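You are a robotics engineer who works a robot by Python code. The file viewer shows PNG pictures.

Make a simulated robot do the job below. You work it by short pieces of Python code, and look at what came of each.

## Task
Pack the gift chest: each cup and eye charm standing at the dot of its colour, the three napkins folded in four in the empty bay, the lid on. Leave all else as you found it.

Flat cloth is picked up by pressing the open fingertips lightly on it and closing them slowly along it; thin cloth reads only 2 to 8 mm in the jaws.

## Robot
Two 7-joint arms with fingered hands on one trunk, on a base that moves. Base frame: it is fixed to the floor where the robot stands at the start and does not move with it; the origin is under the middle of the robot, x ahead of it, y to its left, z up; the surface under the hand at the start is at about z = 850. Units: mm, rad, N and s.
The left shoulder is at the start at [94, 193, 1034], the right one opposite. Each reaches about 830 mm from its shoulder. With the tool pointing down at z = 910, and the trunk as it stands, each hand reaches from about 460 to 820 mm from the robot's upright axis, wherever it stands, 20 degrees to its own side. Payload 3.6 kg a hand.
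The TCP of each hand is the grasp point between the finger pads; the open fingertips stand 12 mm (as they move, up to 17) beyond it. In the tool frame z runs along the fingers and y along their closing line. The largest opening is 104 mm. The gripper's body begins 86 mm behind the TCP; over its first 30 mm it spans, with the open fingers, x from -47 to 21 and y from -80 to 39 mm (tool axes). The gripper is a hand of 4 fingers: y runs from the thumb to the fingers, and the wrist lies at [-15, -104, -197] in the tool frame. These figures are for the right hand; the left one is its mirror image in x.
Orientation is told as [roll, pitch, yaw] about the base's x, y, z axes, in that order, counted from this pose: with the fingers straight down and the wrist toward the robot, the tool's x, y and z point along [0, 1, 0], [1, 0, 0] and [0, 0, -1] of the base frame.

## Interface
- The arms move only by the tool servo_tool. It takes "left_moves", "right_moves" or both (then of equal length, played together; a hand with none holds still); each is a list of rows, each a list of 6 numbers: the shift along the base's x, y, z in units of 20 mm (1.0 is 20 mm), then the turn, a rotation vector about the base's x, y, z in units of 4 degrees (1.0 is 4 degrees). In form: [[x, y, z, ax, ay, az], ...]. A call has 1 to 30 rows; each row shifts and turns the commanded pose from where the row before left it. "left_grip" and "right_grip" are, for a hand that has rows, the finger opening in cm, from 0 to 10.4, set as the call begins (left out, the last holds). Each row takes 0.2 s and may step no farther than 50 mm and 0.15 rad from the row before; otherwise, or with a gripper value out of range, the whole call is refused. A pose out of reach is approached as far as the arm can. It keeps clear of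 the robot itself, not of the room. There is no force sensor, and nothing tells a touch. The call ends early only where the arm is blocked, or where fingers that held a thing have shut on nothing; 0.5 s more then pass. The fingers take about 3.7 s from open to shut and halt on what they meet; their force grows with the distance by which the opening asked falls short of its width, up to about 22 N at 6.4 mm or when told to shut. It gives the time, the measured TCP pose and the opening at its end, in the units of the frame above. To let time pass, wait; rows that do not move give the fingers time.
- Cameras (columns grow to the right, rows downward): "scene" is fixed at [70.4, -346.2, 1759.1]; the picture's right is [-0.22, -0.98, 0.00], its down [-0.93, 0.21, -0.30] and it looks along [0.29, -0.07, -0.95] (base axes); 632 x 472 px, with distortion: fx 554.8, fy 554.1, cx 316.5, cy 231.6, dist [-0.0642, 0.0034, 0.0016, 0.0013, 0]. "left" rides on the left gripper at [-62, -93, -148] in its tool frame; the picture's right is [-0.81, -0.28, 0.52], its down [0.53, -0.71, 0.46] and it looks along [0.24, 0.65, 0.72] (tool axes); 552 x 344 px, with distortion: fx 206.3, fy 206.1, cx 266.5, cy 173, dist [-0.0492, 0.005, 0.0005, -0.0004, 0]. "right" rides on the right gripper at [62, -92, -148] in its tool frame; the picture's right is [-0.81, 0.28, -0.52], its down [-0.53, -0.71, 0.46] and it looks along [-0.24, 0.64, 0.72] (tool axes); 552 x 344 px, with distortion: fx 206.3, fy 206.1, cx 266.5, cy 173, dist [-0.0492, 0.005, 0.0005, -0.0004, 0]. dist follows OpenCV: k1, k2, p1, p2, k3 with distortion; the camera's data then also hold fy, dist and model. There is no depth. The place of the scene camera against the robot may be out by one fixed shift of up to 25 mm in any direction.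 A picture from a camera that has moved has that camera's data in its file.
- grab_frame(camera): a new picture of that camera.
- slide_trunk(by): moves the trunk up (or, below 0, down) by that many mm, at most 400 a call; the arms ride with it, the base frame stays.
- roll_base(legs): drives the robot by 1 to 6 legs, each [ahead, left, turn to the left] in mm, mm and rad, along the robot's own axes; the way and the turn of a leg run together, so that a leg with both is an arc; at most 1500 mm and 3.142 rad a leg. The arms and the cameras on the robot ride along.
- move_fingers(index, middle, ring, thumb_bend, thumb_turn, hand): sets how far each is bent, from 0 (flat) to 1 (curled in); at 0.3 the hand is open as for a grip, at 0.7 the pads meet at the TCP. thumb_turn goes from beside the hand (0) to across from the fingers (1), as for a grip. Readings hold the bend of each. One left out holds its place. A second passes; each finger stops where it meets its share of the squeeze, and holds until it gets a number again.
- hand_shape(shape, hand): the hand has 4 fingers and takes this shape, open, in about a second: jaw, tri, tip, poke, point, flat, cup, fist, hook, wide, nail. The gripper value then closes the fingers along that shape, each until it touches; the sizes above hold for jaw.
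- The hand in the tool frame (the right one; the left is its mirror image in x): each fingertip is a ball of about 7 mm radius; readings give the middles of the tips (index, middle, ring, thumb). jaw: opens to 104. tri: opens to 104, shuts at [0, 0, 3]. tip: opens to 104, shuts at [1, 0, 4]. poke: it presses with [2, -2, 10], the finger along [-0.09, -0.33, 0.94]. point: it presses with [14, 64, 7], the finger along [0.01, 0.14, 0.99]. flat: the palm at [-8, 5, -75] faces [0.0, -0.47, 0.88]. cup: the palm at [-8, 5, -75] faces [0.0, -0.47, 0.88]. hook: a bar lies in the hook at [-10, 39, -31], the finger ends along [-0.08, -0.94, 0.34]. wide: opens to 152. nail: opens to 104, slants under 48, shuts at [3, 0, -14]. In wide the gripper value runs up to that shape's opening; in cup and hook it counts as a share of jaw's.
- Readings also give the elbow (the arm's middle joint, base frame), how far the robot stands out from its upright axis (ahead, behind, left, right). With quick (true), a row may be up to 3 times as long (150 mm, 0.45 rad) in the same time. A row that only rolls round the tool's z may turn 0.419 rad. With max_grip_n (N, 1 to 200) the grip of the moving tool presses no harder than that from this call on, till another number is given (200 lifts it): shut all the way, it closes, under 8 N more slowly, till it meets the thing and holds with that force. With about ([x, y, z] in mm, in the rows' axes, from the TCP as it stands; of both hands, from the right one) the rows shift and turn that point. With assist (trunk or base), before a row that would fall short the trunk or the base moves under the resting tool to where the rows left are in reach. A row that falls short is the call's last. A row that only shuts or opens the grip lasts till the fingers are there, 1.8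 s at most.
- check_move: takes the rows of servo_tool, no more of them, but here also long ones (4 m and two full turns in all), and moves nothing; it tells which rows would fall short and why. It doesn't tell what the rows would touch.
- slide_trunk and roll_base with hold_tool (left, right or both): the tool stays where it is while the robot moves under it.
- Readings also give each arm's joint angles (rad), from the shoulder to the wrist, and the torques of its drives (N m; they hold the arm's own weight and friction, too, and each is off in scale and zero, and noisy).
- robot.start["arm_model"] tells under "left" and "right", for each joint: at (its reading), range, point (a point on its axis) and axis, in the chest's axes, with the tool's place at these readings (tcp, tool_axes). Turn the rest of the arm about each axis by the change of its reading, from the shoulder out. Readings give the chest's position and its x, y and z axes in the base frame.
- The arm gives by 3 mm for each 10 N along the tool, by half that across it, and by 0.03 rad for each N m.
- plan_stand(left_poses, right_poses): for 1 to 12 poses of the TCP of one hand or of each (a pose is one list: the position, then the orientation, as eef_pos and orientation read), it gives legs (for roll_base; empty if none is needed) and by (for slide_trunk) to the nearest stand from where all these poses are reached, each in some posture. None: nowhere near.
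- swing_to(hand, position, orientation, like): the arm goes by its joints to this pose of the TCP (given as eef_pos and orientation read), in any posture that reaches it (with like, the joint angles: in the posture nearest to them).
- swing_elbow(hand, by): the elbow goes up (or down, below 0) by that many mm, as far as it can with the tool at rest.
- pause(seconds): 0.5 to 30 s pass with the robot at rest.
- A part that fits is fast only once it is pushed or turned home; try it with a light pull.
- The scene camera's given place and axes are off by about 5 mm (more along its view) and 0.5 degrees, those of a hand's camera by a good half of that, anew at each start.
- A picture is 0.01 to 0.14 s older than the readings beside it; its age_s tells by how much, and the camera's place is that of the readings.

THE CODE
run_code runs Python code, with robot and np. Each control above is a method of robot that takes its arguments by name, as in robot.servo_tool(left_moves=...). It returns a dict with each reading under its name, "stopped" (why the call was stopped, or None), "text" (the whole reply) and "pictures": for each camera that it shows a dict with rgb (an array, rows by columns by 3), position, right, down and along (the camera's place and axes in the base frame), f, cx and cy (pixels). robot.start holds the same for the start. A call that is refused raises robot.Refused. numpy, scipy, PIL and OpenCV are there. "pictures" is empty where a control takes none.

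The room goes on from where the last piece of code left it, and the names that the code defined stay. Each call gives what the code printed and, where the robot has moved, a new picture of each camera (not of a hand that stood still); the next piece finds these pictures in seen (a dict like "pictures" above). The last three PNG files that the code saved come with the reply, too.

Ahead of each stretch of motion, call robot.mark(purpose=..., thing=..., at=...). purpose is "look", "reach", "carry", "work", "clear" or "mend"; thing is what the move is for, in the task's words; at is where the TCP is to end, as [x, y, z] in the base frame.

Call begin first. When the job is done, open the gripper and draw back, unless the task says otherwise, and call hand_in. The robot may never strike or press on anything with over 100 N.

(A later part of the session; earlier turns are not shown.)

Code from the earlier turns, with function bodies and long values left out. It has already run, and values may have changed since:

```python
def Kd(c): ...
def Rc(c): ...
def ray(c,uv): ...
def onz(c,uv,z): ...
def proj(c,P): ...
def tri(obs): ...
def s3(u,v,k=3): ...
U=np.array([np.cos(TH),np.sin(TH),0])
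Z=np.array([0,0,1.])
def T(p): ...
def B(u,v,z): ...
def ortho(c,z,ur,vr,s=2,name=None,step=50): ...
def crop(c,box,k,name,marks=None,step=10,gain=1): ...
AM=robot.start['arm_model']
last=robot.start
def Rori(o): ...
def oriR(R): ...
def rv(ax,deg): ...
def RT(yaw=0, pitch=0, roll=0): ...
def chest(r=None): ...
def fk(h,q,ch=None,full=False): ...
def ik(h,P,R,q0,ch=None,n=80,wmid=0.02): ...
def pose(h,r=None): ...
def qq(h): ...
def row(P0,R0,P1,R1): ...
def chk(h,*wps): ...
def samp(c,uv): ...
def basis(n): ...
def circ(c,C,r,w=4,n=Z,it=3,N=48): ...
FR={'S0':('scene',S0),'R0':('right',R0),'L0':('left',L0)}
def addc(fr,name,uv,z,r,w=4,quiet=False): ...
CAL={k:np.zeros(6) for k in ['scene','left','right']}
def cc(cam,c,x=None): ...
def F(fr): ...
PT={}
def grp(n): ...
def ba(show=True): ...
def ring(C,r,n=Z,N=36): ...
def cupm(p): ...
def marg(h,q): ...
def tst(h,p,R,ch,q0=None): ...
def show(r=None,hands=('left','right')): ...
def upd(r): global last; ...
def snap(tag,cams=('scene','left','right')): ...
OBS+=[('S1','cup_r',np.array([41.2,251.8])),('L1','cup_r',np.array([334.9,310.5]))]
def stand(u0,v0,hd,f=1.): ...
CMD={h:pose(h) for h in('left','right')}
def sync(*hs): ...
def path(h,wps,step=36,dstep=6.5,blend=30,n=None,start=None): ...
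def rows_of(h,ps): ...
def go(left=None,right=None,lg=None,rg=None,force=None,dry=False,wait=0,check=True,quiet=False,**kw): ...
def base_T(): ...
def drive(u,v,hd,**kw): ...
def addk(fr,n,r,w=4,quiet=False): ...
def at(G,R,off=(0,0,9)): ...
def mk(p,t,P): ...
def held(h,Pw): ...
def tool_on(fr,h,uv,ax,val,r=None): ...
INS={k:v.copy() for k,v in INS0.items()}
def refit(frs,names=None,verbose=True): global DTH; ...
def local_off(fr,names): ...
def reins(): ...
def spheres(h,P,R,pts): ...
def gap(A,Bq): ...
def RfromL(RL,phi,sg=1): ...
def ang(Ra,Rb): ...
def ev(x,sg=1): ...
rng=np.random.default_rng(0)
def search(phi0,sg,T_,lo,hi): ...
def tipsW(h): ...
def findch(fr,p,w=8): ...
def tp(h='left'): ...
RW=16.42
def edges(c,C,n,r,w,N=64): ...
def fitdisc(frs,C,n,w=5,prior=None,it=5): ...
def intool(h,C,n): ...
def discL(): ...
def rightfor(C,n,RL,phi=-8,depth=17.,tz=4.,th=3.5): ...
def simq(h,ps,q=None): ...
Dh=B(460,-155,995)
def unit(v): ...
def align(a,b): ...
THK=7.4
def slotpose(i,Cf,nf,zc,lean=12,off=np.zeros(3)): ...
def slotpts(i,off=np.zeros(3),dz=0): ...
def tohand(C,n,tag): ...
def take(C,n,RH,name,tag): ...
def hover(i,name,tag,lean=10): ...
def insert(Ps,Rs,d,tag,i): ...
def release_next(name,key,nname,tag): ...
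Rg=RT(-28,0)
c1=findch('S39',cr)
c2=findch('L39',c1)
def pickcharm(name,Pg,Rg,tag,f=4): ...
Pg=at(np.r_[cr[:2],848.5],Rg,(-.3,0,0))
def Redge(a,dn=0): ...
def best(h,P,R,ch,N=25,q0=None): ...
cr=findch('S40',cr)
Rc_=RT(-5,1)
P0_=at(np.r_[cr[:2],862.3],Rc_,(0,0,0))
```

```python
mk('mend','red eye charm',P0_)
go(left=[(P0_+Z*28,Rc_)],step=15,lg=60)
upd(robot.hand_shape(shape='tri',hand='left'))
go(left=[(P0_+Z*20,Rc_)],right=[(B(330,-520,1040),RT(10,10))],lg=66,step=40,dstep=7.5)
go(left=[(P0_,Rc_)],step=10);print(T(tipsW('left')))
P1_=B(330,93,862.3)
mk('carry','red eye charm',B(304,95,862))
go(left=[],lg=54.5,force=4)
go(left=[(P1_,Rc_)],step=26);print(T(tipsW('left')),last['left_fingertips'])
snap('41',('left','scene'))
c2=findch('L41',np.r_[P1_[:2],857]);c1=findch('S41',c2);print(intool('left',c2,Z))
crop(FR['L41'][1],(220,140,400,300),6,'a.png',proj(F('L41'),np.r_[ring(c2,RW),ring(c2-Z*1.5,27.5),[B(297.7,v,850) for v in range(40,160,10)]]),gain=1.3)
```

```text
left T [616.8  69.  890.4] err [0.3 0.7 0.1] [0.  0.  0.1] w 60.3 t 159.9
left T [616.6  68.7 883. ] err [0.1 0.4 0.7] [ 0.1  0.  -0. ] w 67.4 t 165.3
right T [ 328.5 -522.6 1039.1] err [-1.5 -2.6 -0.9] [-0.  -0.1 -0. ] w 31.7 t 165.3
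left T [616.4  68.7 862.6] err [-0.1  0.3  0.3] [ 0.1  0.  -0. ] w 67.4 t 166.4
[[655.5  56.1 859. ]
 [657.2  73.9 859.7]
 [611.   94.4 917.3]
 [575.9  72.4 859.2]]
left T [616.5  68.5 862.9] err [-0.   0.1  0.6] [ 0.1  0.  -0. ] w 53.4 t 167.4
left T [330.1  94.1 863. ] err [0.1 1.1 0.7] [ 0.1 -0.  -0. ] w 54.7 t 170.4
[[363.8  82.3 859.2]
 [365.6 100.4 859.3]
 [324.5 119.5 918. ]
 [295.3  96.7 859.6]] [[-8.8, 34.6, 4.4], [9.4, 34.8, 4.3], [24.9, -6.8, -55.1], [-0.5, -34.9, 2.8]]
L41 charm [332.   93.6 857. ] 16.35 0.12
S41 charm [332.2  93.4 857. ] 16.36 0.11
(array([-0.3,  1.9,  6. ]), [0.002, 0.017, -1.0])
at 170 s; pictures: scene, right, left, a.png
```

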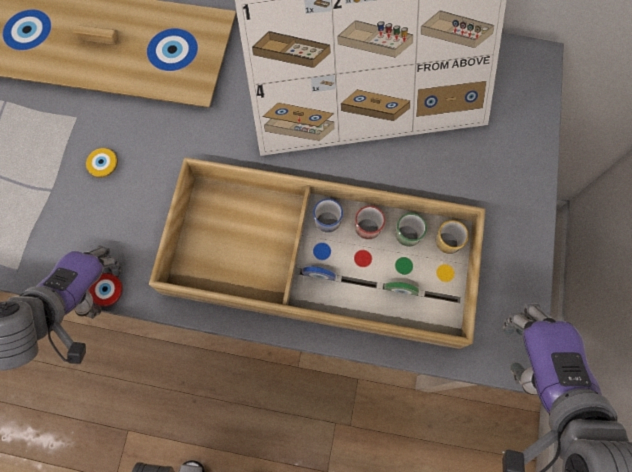

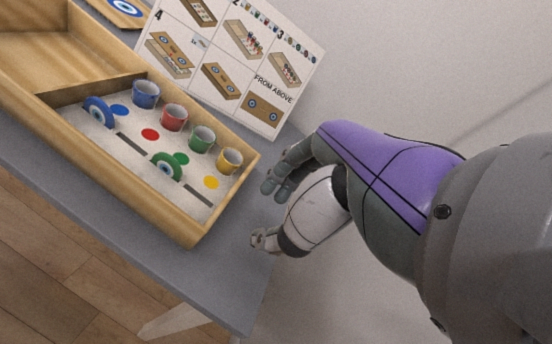

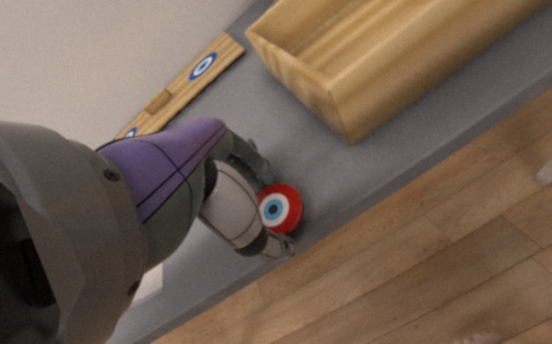

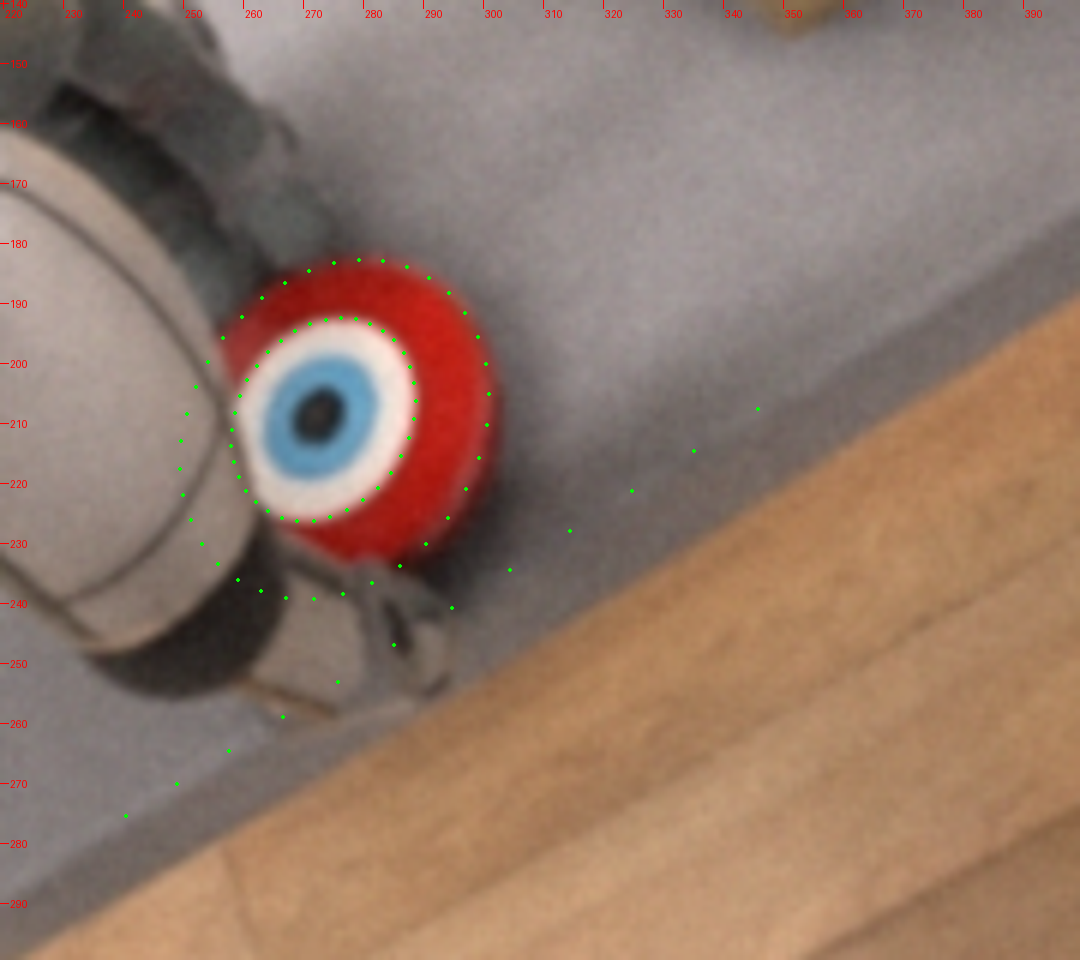

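```python
P2_=P1_+B(-27.5,0,0)
go(left=[(P2_,Rc_)],step=8)
mk('clear','red eye charm',P2_+Z*30)
go(left=[],lg=63)
cy=PT['ch_yel'];Ry=RT(-3,1);P0_=at(np.r_[cy[:2],862.3],Ry,(0,0,0))
go(left=[(P2_+Z*25,Rc_)],step=14,lg=66)
mk('reach','yellow eye charm',P0_)
go(left=[(P2_+B(30,10,45),Rc_),(P0_+B(-10,0,40),Ry),(P0_+Z*14,Ry,16),(P0_,Ry,8)],blend=12)
P1_=B(330,181,862.3)
mk('carry','yellow eye charm',B(304,182,862))
go(left=[],lg=54.5,force=4)
go(left=[(P1_,Ry)],step=26)
snap('42',('left','scene'))
c2=findch('L42',np.r_[P1_[:2],857]);c1=findch('S42',c2);print(intool('left',c2,Z))
cr=findch('S42',B(304.5,93.5,857));findch('L42',cr)
```

```text
left T [302.6  93.7 862.9] err [0.1 0.7 0.6] [ 0.1 -0.  -0. ] w 54.7 t 171.7
left T [302.8  93.5 862.9] err [0.3 0.5 0.6] [ 0.1  0.  -0. ] w 63.5 t 172.4
left T [302.8  93.3 888.1] err [0.3 0.3 0.8] [ 0.1 -0.  -0.1] w 68.1 t 173.3
left T [553.2 171.1 862.7] err [-0.3  0.7  0.4] [ 0.2 -0.1 -0.1] w 68.1 t 176.0
left T [553.2 171.3 863.1] err [-0.3  0.9  0.8] [ 0.2 -0.1 -0.1] w 53.8 t 177.3
left T [329.8 181.6 863.4] err [-0.2  0.6  1.1] [ 0.2 -0.2 -0. ] w 54.1 t 179.7
L42 charm [332.  181.3 857. ] 16.31 0.13
S42 charm [332.2 181.2 857. ] 16.32 0.12
(array([-0.2,  2.1,  6.4]), [0.004, 0.019, -1.0])
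S42 charm [304.5  93.4 857. ] 16.36 0.12
L42 charm [304.6  93.7 857. ] 16.42 0.05
at 180 s; pictures: scene, left
```

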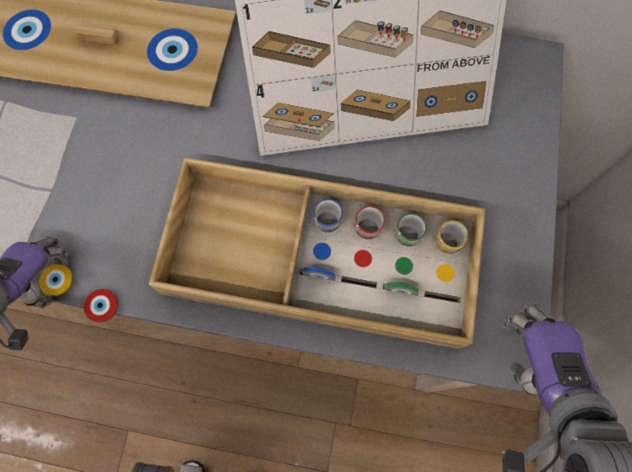

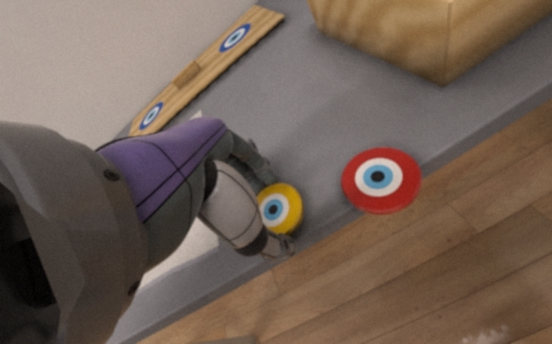

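```python
P2_=P1_+B(-27.5,0,0)
go(left=[(P2_,Ry)],step=8)
mk('clear','yellow eye charm',P2_+Z*110)
go(left=[],lg=63)
go(left=[(P2_+Z*20,Ry,14),(P2_+Z*110,Ry)],lg=66,blend=0)
snap('43',('left','scene'));cy=(findch('S43',B(304.5,181.3,857))+findch('L43',B(304.5,181.3,857)))/2;cr=findch('S43',cr)
for st in[(-140,-230,-8),(-150,-230,0),(-130,-270,0),(-160,-200,-12)]:
    ch=stand(*st);print(st)
    for v in(93,181): print('  L',v,best('left',B(282,v,854),Redge(0),ch,8)[:1])
    print('  s2',tst('left',B(418,-310,905),RT(0,0,-15),ch),'s4',tst('left',B(418,-447,905),RT(0,0,-18),ch),tst('left',B(418,-447,980),RT(0,0,-18),ch))
```

```text
left T [302.2 181.8 862.5] err [-0.3  0.8  0.2] [ 0.2 -0.2 -0.1] w 54.1 t 181.0
left T [302.3 181.7 862.5] err [-0.2  0.7  0.2] [ 0.2 -0.1 -0.1] w 64.4 t 181.6
left T [301.9 181.8 973.3] err [-0.6  0.8  1. ] [ 0.2 -0.1 -0.1] w 68.3 t 183.3
S43 charm [303.9 181.6 857. ] 16.26 0.13
L43 charm [303.9 181.9 857. ] 16.53 0.06
S43 charm [304.5  93.4 857. ] 16.41 0.1
(-140, -230, -8)
  L 93 [(2.75, 0.27, [0.65, 1.52, -1.36, 2.25, -0.6, -0.94, -1.05], [7.0, 260.0, 1170.0])]
  L 181 [(2.7, 0.44, [0.59, 1.67, -1.36, 2.07, -0.86, -0.74, -0.69], [-3.0, 264.0, 1216.0])]
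  s2 ok 0.66/j6 q4=1.74 ez1052 s4 ok 0.43/j2 q4=1.35 ez1057 ok 0.46/j2 q4=1.43 ez1109
(-150, -230, 0)
  L 93 [(2.85, 0.32, [0.85, 1.38, -1.38, 2.19, -0.42, -0.84, -1.32], [-47.0, 266.0, 1134.0])]
  L 181 [(2.8, 0.48, [0.77, 1.54, -1.31, 2.03, -0.62, -0.58, -1.04], [-68.0, 276.0, 1178.0])]
  s2 ok 0.64/j2 q4=1.56 ez1057 s4 ok 0.23/j2 q4=1.13 ez1074 ok 0.26/j2 q4=1.21 ez1121
(-130, -270, 0)
  L 93 [(2.81, 0.34, [0.75, 1.5, -1.34, 2.17, -0.57, -0.75, -1.15], [-45.0, 234.0, 1165.0])]
  L 181 [(2.75, 0.55, [1.04, 1.62, -1.65, 1.97, -0.86, -0.51, -0.79], [-61.0, 238.0, 1198.0])]
  s2 ok 0.70/j6 q4=1.73 ez1052 s4 ok 0.39/j2 q4=1.39 ez1055 ok 0.41/j2 q4=1.46 ez1109
(-160, -200, -12)
  L 93 [(2.73, 0.25, [0.66, 1.49, -1.36, 2.27, -0.55, -1.03, -1.07], [24.0, 276.0, 1160.0])]
  L 181 [(2.63, 0.4, [0.83, 1.66, -1.6, 2.11, -0.77, -0.81, -0.76], [6.0, 285.0, 1210.0])]
  s2 ok 0.67/j6 q4=1.65 ez1056 s4 ok 0.41/j2 q4=1.22 ez1067 ok 0.44/j2 q4=1.30 ez1114
at 183 s; pictures: scene, left
```

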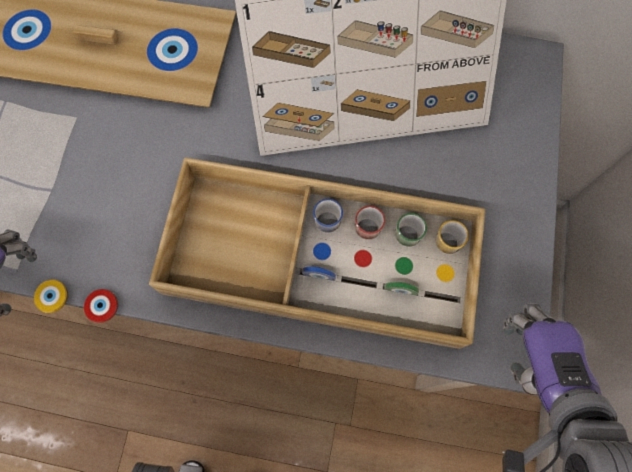

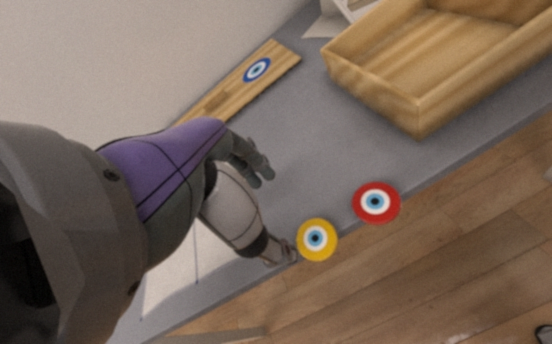

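```python
mk('reach','red eye charm',B(283,93,854))
drive(-135,-255,-2)
AX=unit(U-Z);RE=Redge(0)
def Rmid(f): return rv(AX,-180*f)@RT(0)
def pinchP(c): return np.r_[c[:2],853.7]-RE@[0,0,22.5]
Pp=pinchP(cr);P=CMD['left'][0];print(T(P),T(Pp))
wl=[(B(240,30,955),Rmid(1/3)),(B(228,70,915),Rmid(2/3)),(Pp-U*50,RE)]
for o in simq('left',path('left',wl,dstep=7.6))[::3]: print(o)
c=go(left=wl+[(Pp,RE)],dry=True,dstep=7.6)
```

```text
base (array([-136.8, -258.2]), np.float64(-2.383100780887048)) None
[267.2 -29.  972.6] [282.   93.4 853.7]
([1.45, 1.48, -1.22, 2.49, 0.81, -1.15, 1.17], np.float64(6.7), [-6.0, 240.0, 1192.0])
([1.36, 1.65, -1.22, 2.49, 0.79, -0.92, 1.5], np.float64(4.6), [-50.0, 247.0, 1218.0])
([1.31, 1.8, -1.32, 2.49, 0.7, -0.7, 1.89], np.float64(0.0), [-86.0, 245.0, 1243.0])
([1.38, 1.88, -1.53, 2.46, 0.54, -0.53, 2.32], np.float64(0.0), [-113.0, 242.0, 1251.0])
([1.81, 1.95, -2.03, 2.42, 0.43, -0.46, 2.61], np.float64(0.0), [-150.0, 237.0, 1215.0])
([2.23, 2.13, -2.43, 2.38, 0.5, -0.46, 2.68], np.float64(0.0), [-198.0, 214.0, 1155.0])
([2.51, 2.4, -2.55, 2.35, 0.63, -0.53, 2.66], np.float64(34.6), [-239.0, 163.0, 1082.0])
([2.62, 2.55, -2.55, 2.33, 0.56, -0.56, 2.91], np.float64(79.9), [-249.0, 129.0, 1045.0])
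([2.78, 2.55, -2.55, 2.36, 0.47, -0.69, 2.98], np.float64(137.0), [-221.0, 128.0, 1018.0])
27 rows: every row is in reach
left fingertips at the last pose, as now bent (base frame): [[303.0, -19.0, 813.0], [296.0, -35.0, 813.0], [235.0, -27.0, 860.0], [298.0, -27.0, 894.0]]
at 186 s; pictures: scene, right, left
```

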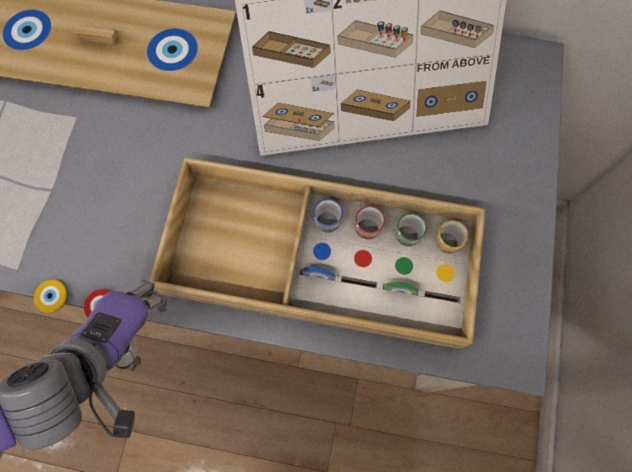

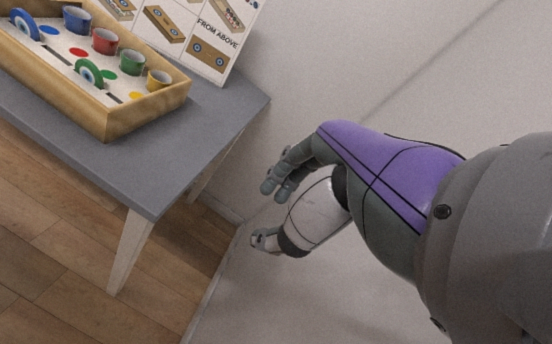

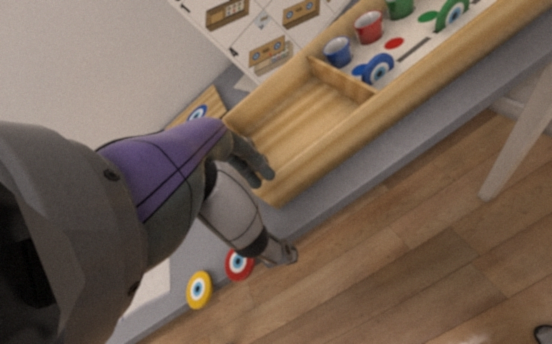

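```python
def Rmid(f): return rv(AX,180*f)@RT(0)
wl=[(B(250,40,960),Rmid(1/3)),(B(230,85,915),Rmid(2/3)),(Pp-U*50,RE)]
for o in simq('left',path('left',wl+[(Pp,RE)],dstep=7.6))[::3]: print(o)
c=go(left=wl+[(Pp,RE)],dry=True,dstep=7.6)
# hand box corners against table edge along the path
def handpts(P,R,w=70):
    return P+np.array([[x,y,z] for x in(-24,47) for y,z in((w/2+18,11),(-w/2-18,11),(62,-25),(-62,-50),(40,-90))]+[[-62,-92,-148]])@R.T
for P,R in path('left',wl,dstep=7.6)[::2]:
    q=T(handpts(P,R));low=q[q[:,2]<870];print(T(P),round(q[:,2].min()),round(low[:,0].max()) if len(low) else '-')
```

```text
([1.47, 1.45, -1.22, 2.49, 0.81, -1.2, 1.06], np.float64(7.4), [3.0, 238.0, 1188.0])
([1.45, 1.45, -1.22, 2.49, 0.74, -1.28, 0.72], np.float64(16.9), [2.0, 238.0, 1186.0])
([1.39, 1.48, -1.25, 2.49, 0.61, -1.32, 0.4], np.float64(33.5), [-6.0, 240.0, 1186.0])
([1.28, 1.52, -1.3, 2.49, 0.38, -1.3, 0.1], np.float64(50.3), [-19.0, 242.0, 1187.0])
([1.13, 1.56, -1.37, 2.49, 0.1, -1.23, -0.17], np.float64(53.8), [-33.0, 245.0, 1191.0])
([0.97, 1.6, -1.43, 2.49, -0.19, -1.13, -0.41], np.float64(33.0), [-44.0, 246.0, 1197.0])
([0.83, 1.58, -1.46, 2.47, -0.44, -1.05, -0.64], np.float64(0.0), [-45.0, 245.0, 1189.0])
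([0.72, 1.57, -1.46, 2.34, -0.64, -0.95, -0.87], np.float64(0.0), [-46.0, 245.0, 1183.0])
([0.71, 1.52, -1.37, 2.21, -0.61, -0.82, -1.1], np.float64(0.0), [-39.0, 243.0, 1169.0])
26 rows: left hand would fall short: row 3, 5, 7, 8, 10, 11, 12, 13, 14, 15, 17 (row 3: joint 4 at its end (1 is at the shoulder); short by 10.0 mm and 0.14 rad; another posture of the arm reaches the last pose; with assist the robot looks for a place from which the rows are in reach)
left fingertips at the last pose, as now bent (base frame): [[303.0, -19.0, 814.0], [297.0, -35.0, 814.0], [236.0, -27.0, 861.0], [299.0, -27.0, 895.0]]
[266.  -24.4 971.8] 959 -
[261.7  -6.9 968.6] 951 -
[257.1  11.5 965.2] 941 -
[252.5  29.8 961.9] 930 -
[247.8  45.  955. ] 916 -
[242.8  56.2 943.8] 898 -
[237.8  67.4 932.6] 881 -
[232.9  78.5 921.5] 866 241
[230.2  85.9 908.6] 850 236
[230.7  88.  893.3] 830 267
[231.2  90.  878.1] 813 257
[231.7  92.1 862.8] 799 248
[232.   93.4 853.7] 792 243
at 186 s; pictures: scene
```

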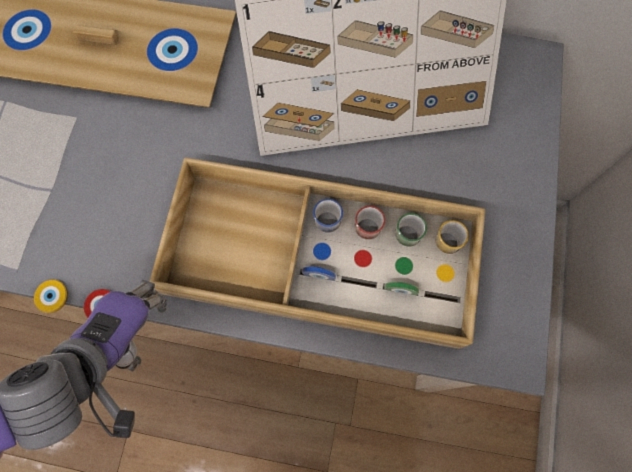

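```python
Pp=pinchP(cy)
wl=[(B(295,75,965),Rmid(.28)),(B(262,165,935),Rmid(.62)),(B(236,181,890),Rmid(.85)),(Pp-U*45,RE)]
for o in simq('left',path('left',wl+[(Pp,RE)],dstep=7.6))[::3]: print(o)
for P,R in path('left',wl,dstep=7.6)[::2]:
    q=T(handpts(P,R,45));low=q[q[:,2]<870];print(T(P),round(q[:,2].min()),round(low[:,0].max()) if len(low) else '-')
c=go(left=wl+[(Pp,RE)],dry=True,dstep=7.6)
```

```text
([1.47, 1.45, -1.22, 2.49, 0.82, -1.19, 1.04], np.float64(1.4), [2.0, 238.0, 1188.0])
([1.45, 1.48, -1.2, 2.43, 0.8, -1.2, 0.62], np.float64(0.0), [-5.0, 240.0, 1191.0])
([1.4, 1.52, -1.21, 2.39, 0.7, -1.15, 0.24], np.float64(0.0), [-17.0, 243.0, 1196.0])
([1.29, 1.62, -1.25, 2.43, 0.52, -1.04, -0.05], np.float64(0.0), [-43.0, 246.0, 1211.0])
([1.16, 1.74, -1.31, 2.43, 0.26, -0.87, -0.27], np.float64(0.0), [-68.0, 246.0, 1234.0])
([1.03, 1.8, -1.4, 2.38, -0.11, -0.74, -0.38], np.float64(0.0), [-79.0, 245.0, 1250.0])
([0.91, 1.79, -1.5, 2.3, -0.52, -0.7, -0.43], np.float64(0.0), [-75.0, 245.0, 1247.0])
([0.8, 1.74, -1.52, 2.16, -0.85, -0.69, -0.54], np.float64(0.0), [-65.0, 246.0, 1233.0])
([0.75, 1.65, -1.43, 2.01, -0.9, -0.6, -0.72], np.float64(0.0), [-52.0, 247.0, 1208.0])
[269.4 -20.6 972. ] 959 -
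[277.9  11.1 969.7] 952 -
[286.8  44.5 967.2] 944 -
[293.2  76.2 964. ] 934 -
[286.2  98.9 957. ] 922 -
[278.2 120.8 949.7] 909 -
[270.2 142.7 942.4] 898 -
[262.  163.1 934.2] 884 -
[252.8 170.7 919. ] 861 232
[243.4 176.4 902.8] 840 247
[236.3 180.9 885.7] 821 262
[236.3 181.5 865.7] 802 253
[236.4 181.7 853.7] 792 247
26 rows: every row is in reach
left fingertips at the last pose, as now bent (base frame): [[338.0, 62.0, 814.0], [331.0, 47.0, 814.0], [270.0, 54.0, 861.0], [333.0, 54.0, 895.0]]
at 186 s; pictures: scene
```

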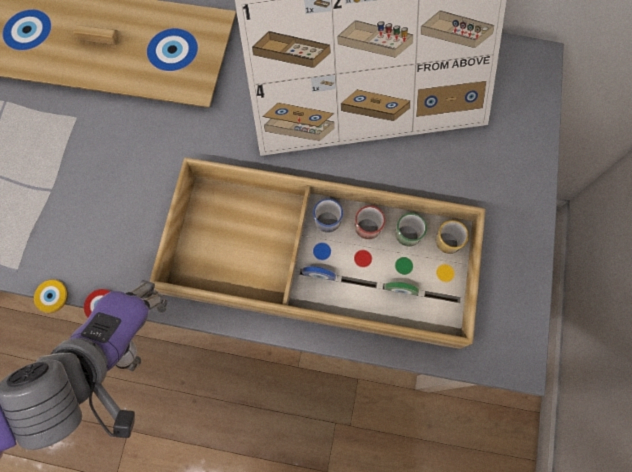

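```python
mk('reach','yellow eye charm',Pp)
go(left=wl,dstep=7.6,lg=32)
show(hands=['left']);snap('44',('left','scene'))
C,n=fitdisc(['L44','S44'],cy,Z);print(T(C),intool('left',C,n));c2=findch('L44',cy);print(intool('left',c2,Z));print(T(tipsW('left')))
crop(FR['L44'][1],(220,140,400,300),6,'a.png',proj(F('L44'),np.r_[ring(cy,RW),ring(cy-Z*1.5,27.5),tipsW('left'),[B(297.7,v,850) for v in range(120,240,10)]]),gain=1.3)
```

```text
left T [235.8 182.  853.3] err [-0.6  0.3 -0.4] [0.  0.1 0.2] w 30.8 t 191.4
t 191.4 stopped None
left T [235.8 182.  853.3] rpyT [ -3.6  89.9 176.6] w 30.8 tri q [1.042, 1.689, -1.794, 2.058, -0.986, -0.646, -0.679] elbT [ -67.8  247.4 1215. ]
   bend [0.58, 0.58, 0.95, 0.59, 1.0] tips [[-8.8, 22.9, 4.4], [7.7, 23.2, 3.7], [24.9, -6.8, -55.1], [0.2, -24.3, 2.4]]
  fit n [33, 64] med 0.18
[303.9 181.1 858.1] (array([ 1.2, -4.9, 68.1]), [-0.019, -0.999, 0.033])
L44 charm [306.3 183.5 857. ] 14.59 0.32
(array([-1.2, -3.8, 70.5]), [-0.0, -1.0, -0.002])
[[240.1 190.8 830.4]
 [239.5 174.3 830.1]
 [180.8 156.9 860.2]
 [238.2 181.8 877.6]]
at 191 s; pictures: scene, left, a.png
```

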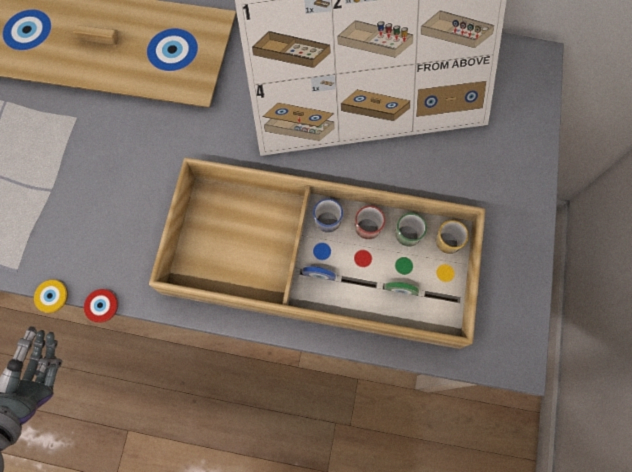

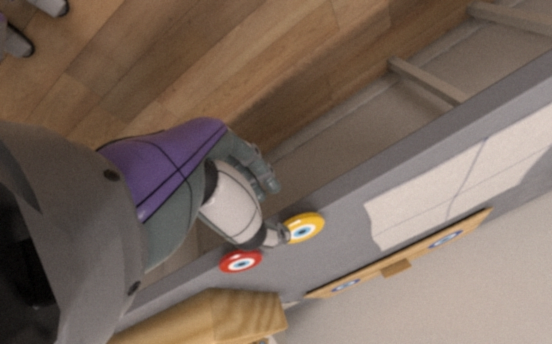

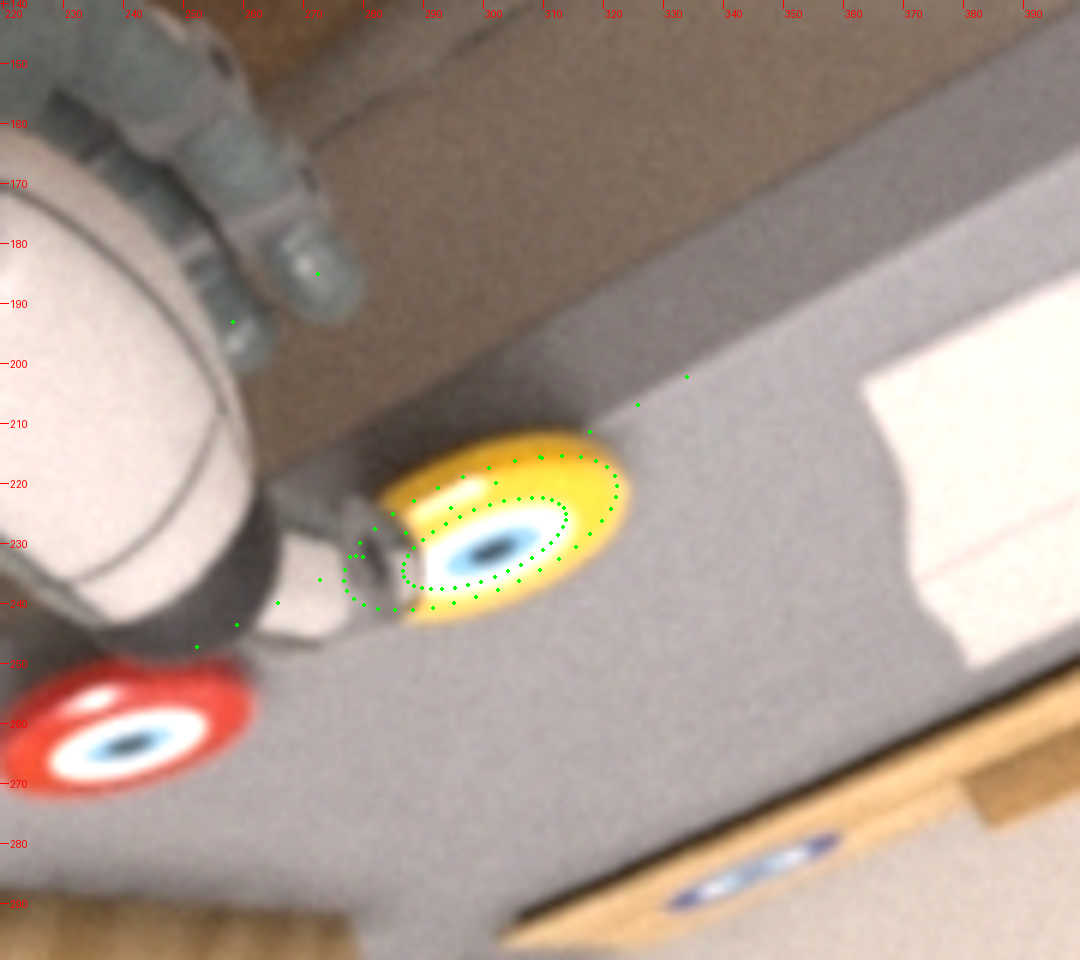

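```python
Pq=Pp+B(.8,0,1.8)
go(left=[(Pq,RE)],step=15);print(T(tipsW('left')))
go(left=[],lg=0,force=10);print(last['left_fingertips'])
tips=np.array(last['left_fingertips']);assert 15.5<tips[:2,1].mean()-tips[3,1]<23
mk('carry','yellow eye charm',INS['s4'])
go(left=[(Pq+Z*12,RE,8),(Pq+B(10,0,55),RE,22)],blend=0)
snap('45',('left','scene'));P,R=pose('left')
C,n=fitdisc(['L45','S45'],P+R@[0,-4,22],Z);print(T(C),intool('left',C,n))
for fr in('L45','S45'):
    c_,n_=fitdisc([fr],C,n,prior=lambda c,nn:(c-C)/1.5);print(fr,intool('left',c_,n_))
crop(FR['L45'][1],(220,160,340,280),8,'a.png',proj(F('L45'),np.r_[ring(C,RW,n),ring(C-n*1.3,27.6,n),ring(C-n*6.1,27.6,n)]))
crop(FR['S45'][1],(0,250,90,340),10,'b.png',proj(F('S45'),np.r_[ring(C,RW,n),ring(C-n*1.3,27.6,n)]))
```

```text
left T [282.5 182.3 855.3] err [ 0.4  0.6 -0.2] [0.  0.1 0.3] w 30.8 t 192.6
[[286.8 191.1 832.4]
 [286.2 174.6 832.1]
 [227.6 157.1 862.2]
 [285.  182.1 879.6]]
left T [282.1 182.3 855.1] err [-0.1  0.6 -0.4] [0.  0.1 0.3] w 4.4 t 194.5
[[-8.9, 8.2, 3.9], [8.5, 8.9, 4.4], [24.7, -6.8, -60.6], [-0.5, -9.0, 3.2]]
left T [291.9 182.4 910.8] err [-0.3  0.7  0.3] [0.1 0.2 0.4] w 4.1 t 195.9
  fit n [28, 55] med 0.25
[313.  180.4 915.4] (array([ 2.1, -4.7, 21.2]), [0.016, -0.997, -0.076])
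  fit n [32] med 0.05
L45 (array([ 0.2, -5.4, 21.5]), [0.023, -0.999, -0.027])
  fit n [55] med 0.08
S45 (array([ 0.6, -1.6, 21.4]), [0.011, -1.0, -0.025])
at 196 s; pictures: scene, left, a.png, b.png
```

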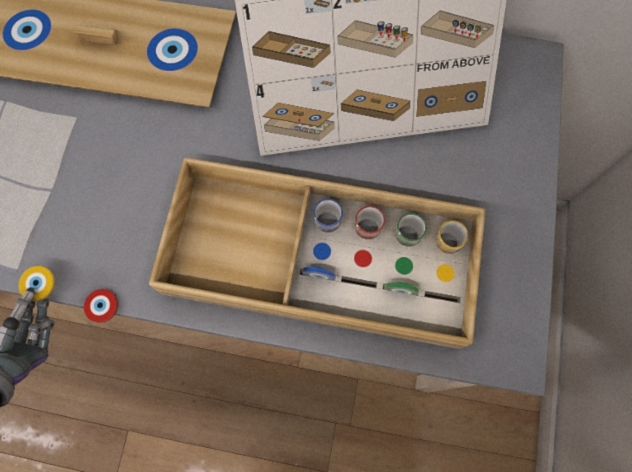

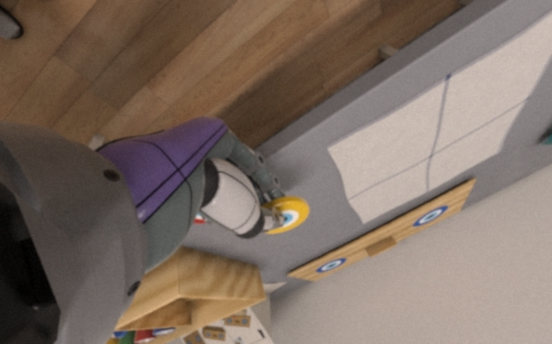

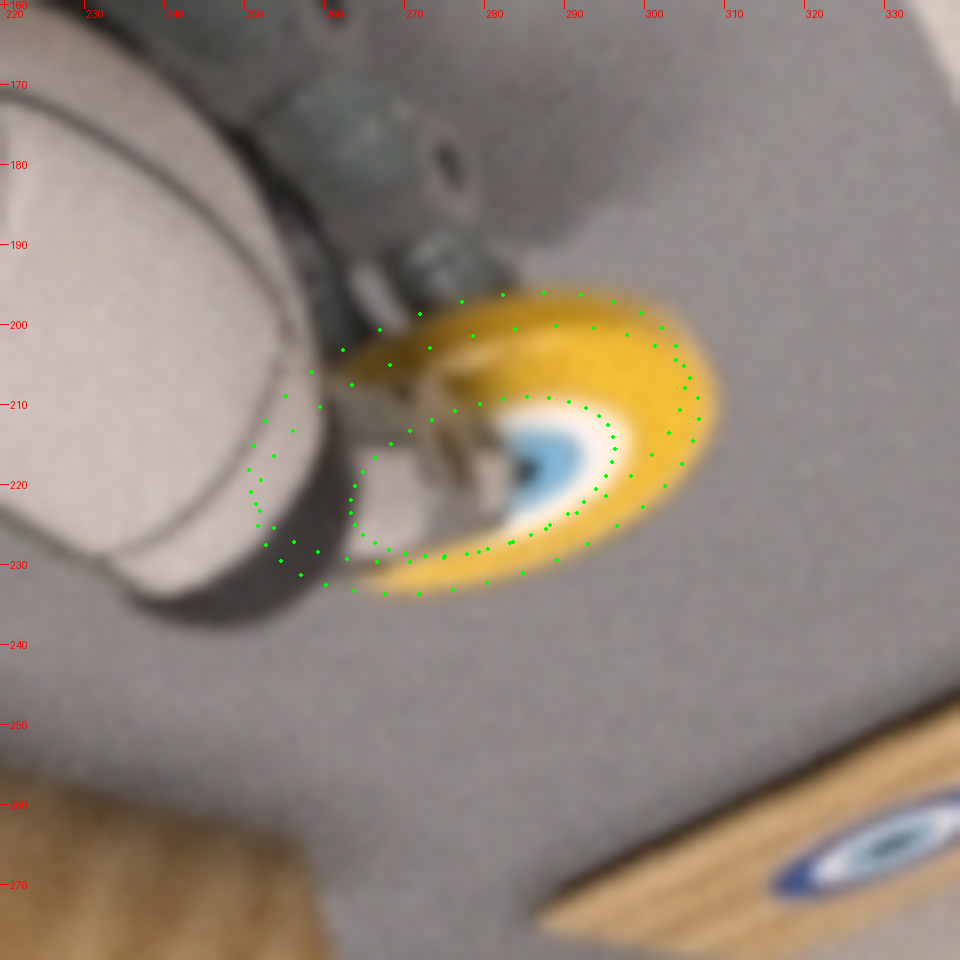

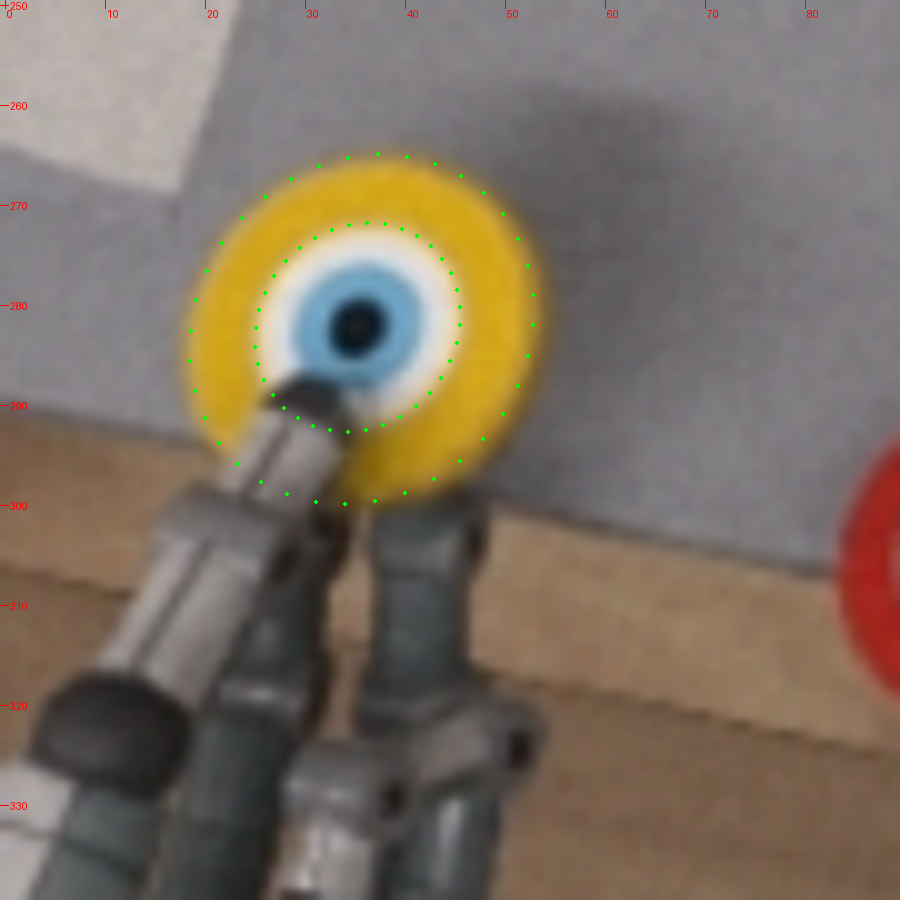

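```python
def addd(fr,name,C0,n0):
    C,n=fitdisc([fr],C0,n0,prior=lambda c,nn:np.r_[(nn-n0)/.03,(c-C0)/3]);OBS.append((fr,name,proj(F(fr),C)));print(fr,name,T(C-C0))
PT['ch_r2']=cr.copy();PT['ch_y2']=cy.copy()
for fr in('S43','L43','L42','L44'): addd(fr,'ch_r2',cr,Z)
for fr in('S43','L43'): addd(fr,'ch_y2',cy,Z)
OBS.append(('L44','ch_y2',np.array([301.2,231.2])))
n0=pose('left')[1]@unit([.017,-1,-.026])
for fr in('L45','S45'): addd(fr,'x45',C,n0)
addk('L45','lid2',32,9)
ba(False);reins();refit(['S14'],['d1','d2','d3','d4'],False);print({k:np.round(v,2).tolist() for k,v in CAL.items()})
for nm in('ch_r2','ch_y2','x45'): print(nm,T(PT[nm]),[(f,(proj(F(f),PT[nm])-uv).round(1).tolist()) for f,m,uv in OBS if m==nm])
C,n=fitdisc(['L45'],PT['x45'],n0,prior=lambda c,nn:np.r_[(nn-n0)/.02,(c-PT['x45'])/.7]);Cf,nf=intool('left',C,n);nf=unit(nf);print(Cf,nf.round(3).tolist())
Ps,Rs=slotpose(4,Cf,nf,910.5,-16)
wl=[(B(345,110,975),Rmid(.8)),(B(400,-60,1000),Rmid(.45)),(B(418,-260,990),rv(U,-8)@Rmid(.14)),(Ps+Z*55,Rs),(Ps,Rs,22)]
for o in simq('left',path('left',wl,dstep=7.6))[::3]: print(o)
for P,R in path('left',wl,dstep=7.6)[::2]:
    q=T(np.r_[handpts(P,R,5),ring(P+R@Cf,28,R@nf)]);print(T(P),round(q[:,2].min()))
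c=go(left=wl,dry=True,dstep=7.6)
```

```text
fit n [64] med 0.07
S43 ch_r2 [ 0.   0.  -0.1]
  fit n [64] med 0.05
L43 ch_r2 [-0.8  0.5  2.3]
  fit n [64] med 0.04
L42 ch_r2 [ 0.2  0.3 -0.4]
  fit n [64] med 0.11
L44 ch_r2 [0.3 1.5 1.7]
  fit n [64] med 0.09
S43 ch_y2 [ 0.7  3.2 -6.5]
  fit n [64] med 0.04
L43 ch_y2 [-0.7 -0.2  1.9]
  fit n [32] med 0.04
L45 x45 [-0.3  2.   1. ]
  fit n [55] med 0.06
S45 x45 [ 1.   4.9 -9.3]
L45 lid2 [10.   4.6  0. ] 33.56 0.8
chest yaw 0.17 {'h1': [513.3, -248.5], 'h2': [513.5, -316.5], 'h3': [513.6, -384.5], 's1': [417.2, -248.8], 's4': [417.7, -453.1], 'c': [456.1, -247.3]}
{'scene': [-9.24, -5.21, 8.04, 0.43, 0.46, -0.03], 'left': [-1.86, 2.55, -2.81, -0.02, -0.11, -0.08], 'right': [-3.54, -0.06, -1.14, -0.05, 0.31, 0.21]}
ch_r2 [305.   93.8 857.6] [('S43', [-0.0, -0.1]), ('L43', [-0.1, -0.0]), ('L42', [-0.0, -0.1]), ('L44', [-0.3, -0.1])]
ch_y2 [304.2 181.9 857.6] [('S43', [0.0, 0.1]), ('L43', [0.1, -0.0]), ('L44', [0.0, 0.0])]
x45 [313.6 181.4 914.9] [('L45', [-0.5, -0.1]), ('S45', [-0.1, -0.1])]
  fit n [32] med 0.05
[ 0.7 -4.5 21.9] [0.022, -0.999, -0.029]
([1.07, 1.75, -1.51, 2.15, -0.49, -0.49, -1.03], np.float64(0.0), [-73.0, 247.0, 1235.0])
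([1.06, 1.66, -1.27, 2.3, 0.05, -0.73, -1.13], np.float64(0.0), [-52.0, 247.0, 1218.0])
([1.15, 1.43, -1.1, 2.36, 0.34, -1.09, -1.0], np.float64(0.0), [-2.0, 237.0, 1168.0])
([1.24, 1.12, -1.01, 2.31, 0.44, -1.43, -0.74], np.float64(0.0), [67.0, 199.0, 1114.0])
([1.33, 0.84, -0.96, 2.18, 0.47, -1.66, -0.44], np.float64(0.0), [127.0, 142.0, 1084.0])
([1.45, 0.65, -1.02, 2.04, 0.53, -1.73, -0.05], np.float64(0.0), [171.0, 93.0, 1088.0])
([1.53, 0.5, -1.08, 1.9, 0.59, -1.71, 0.36], np.float64(0.0), [198.0, 52.0, 1097.0])
([1.52, 0.35, -1.05, 1.79, 0.56, -1.68, 0.71], np.float64(0.0), [209.0, 6.0, 1086.0])
([1.51, 0.13, -1.06, 1.62, 0.48, -1.62, 1.03], np.float64(0.0), [215.0, -62.0, 1079.0])
([1.49, -0.07, -1.09, 1.42, 0.37, -1.5, 1.32], np.float64(0.0), [206.0, -123.0, 1073.0])
([1.43, -0.06, -1.15, 1.37, 0.34, -1.4, 1.35], np.float64(0.0), [198.0, -121.0, 1057.0])
[297.6 174.3 917.1] 854
[318.3 146.3 942.4] 877
[339.8 116.5 968.4] 904
[355.   79.2 979.5] 919
[367.9  39.2 985.4] 932
[380.8  -0.8 991.3] 947
[393.8 -40.8 997.2] 963
[402.2 -84.9 998.8] 961
[ 406.6 -132.9  996.4] 954
[ 410.9 -181.   994. ] 948
[ 415.2 -229.   991.5] 943
[ 418.  -285.   989.6] 940
[ 417.9 -355.1  988.4] 938
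[ 417.9 -424.7  986.9] 937
[ 417.9 -447.6  957.6] 908
[ 417.9 -447.6  931.9] 882
31 rows: every row is in reach
left fingertips at the last pose, as now bent (base frame): [[210.0, -589.0, 939.0], [216.0, -573.0, 934.0], [216.0, -535.0, 997.0], [197.0, -574.0, 937.0]]
at 196 s; pictures: scene
```

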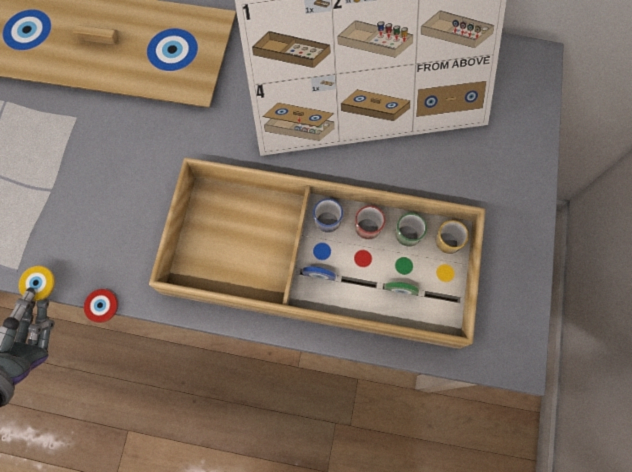

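```python
wl=[(B(340,115,990),Rmid(.82)),(B(400,-60,1005),Rmid(.45)),(B(418,-260,992),rv(U,-8)@Rmid(.14)),(Ps+Z*58,Rs),(Ps,Rs,22)]
mk('carry','yellow eye charm',Ps-Z*23)
go(left=wl,dstep=7.8,step=38,blend=22)
def lookslot(i,tag):
    snap(tag);P,R=pose('left');C=P+R@Cf;n=R@nf
    print('model mid',T(C-n*THK/2),'slot',T(INS['s%d'%i]),last['left_fingertips'])
    mdl=np.r_[ring(C,RW,n,24),ring(C-n*1.3,27.6,n,36),ring(C-n*6.1,27.6,n,36),slotpts(i)]
    crop(FR['L'+tag][1],(220,170,340,270),9,'a.png',proj(F('L'+tag),mdl),gain=1.4)
    for k,nm in(('R','b.png'),('S','c.png')):
        c=F(k+tag);uv=proj(c,C).round().astype(int)
        crop(FR[k+tag][1],(uv[0]-35,uv[1]-30,uv[0]+35,uv[1]+35),13,nm,proj(c,mdl),gain=1.3)
    return C,n
C,n=lookslot(4,'46')
```

```text
left T [ 417.6 -447.4  931.3] err [-0.2  0.1 -0.6] [-0.1 -0.1 -0. ] w 3.2 t 202.3
model mid [ 417.6 -453.   910. ] slot [ 417.7 -453.1  876.7] [[-9.3, 7.5, 3.7], [8.5, 8.9, 4.4], [25.7, -5.0, -66.2], [-0.5, -9.0, 3.2]]
at 202 s; pictures: scene, left, a.png, b.png, c.png
```

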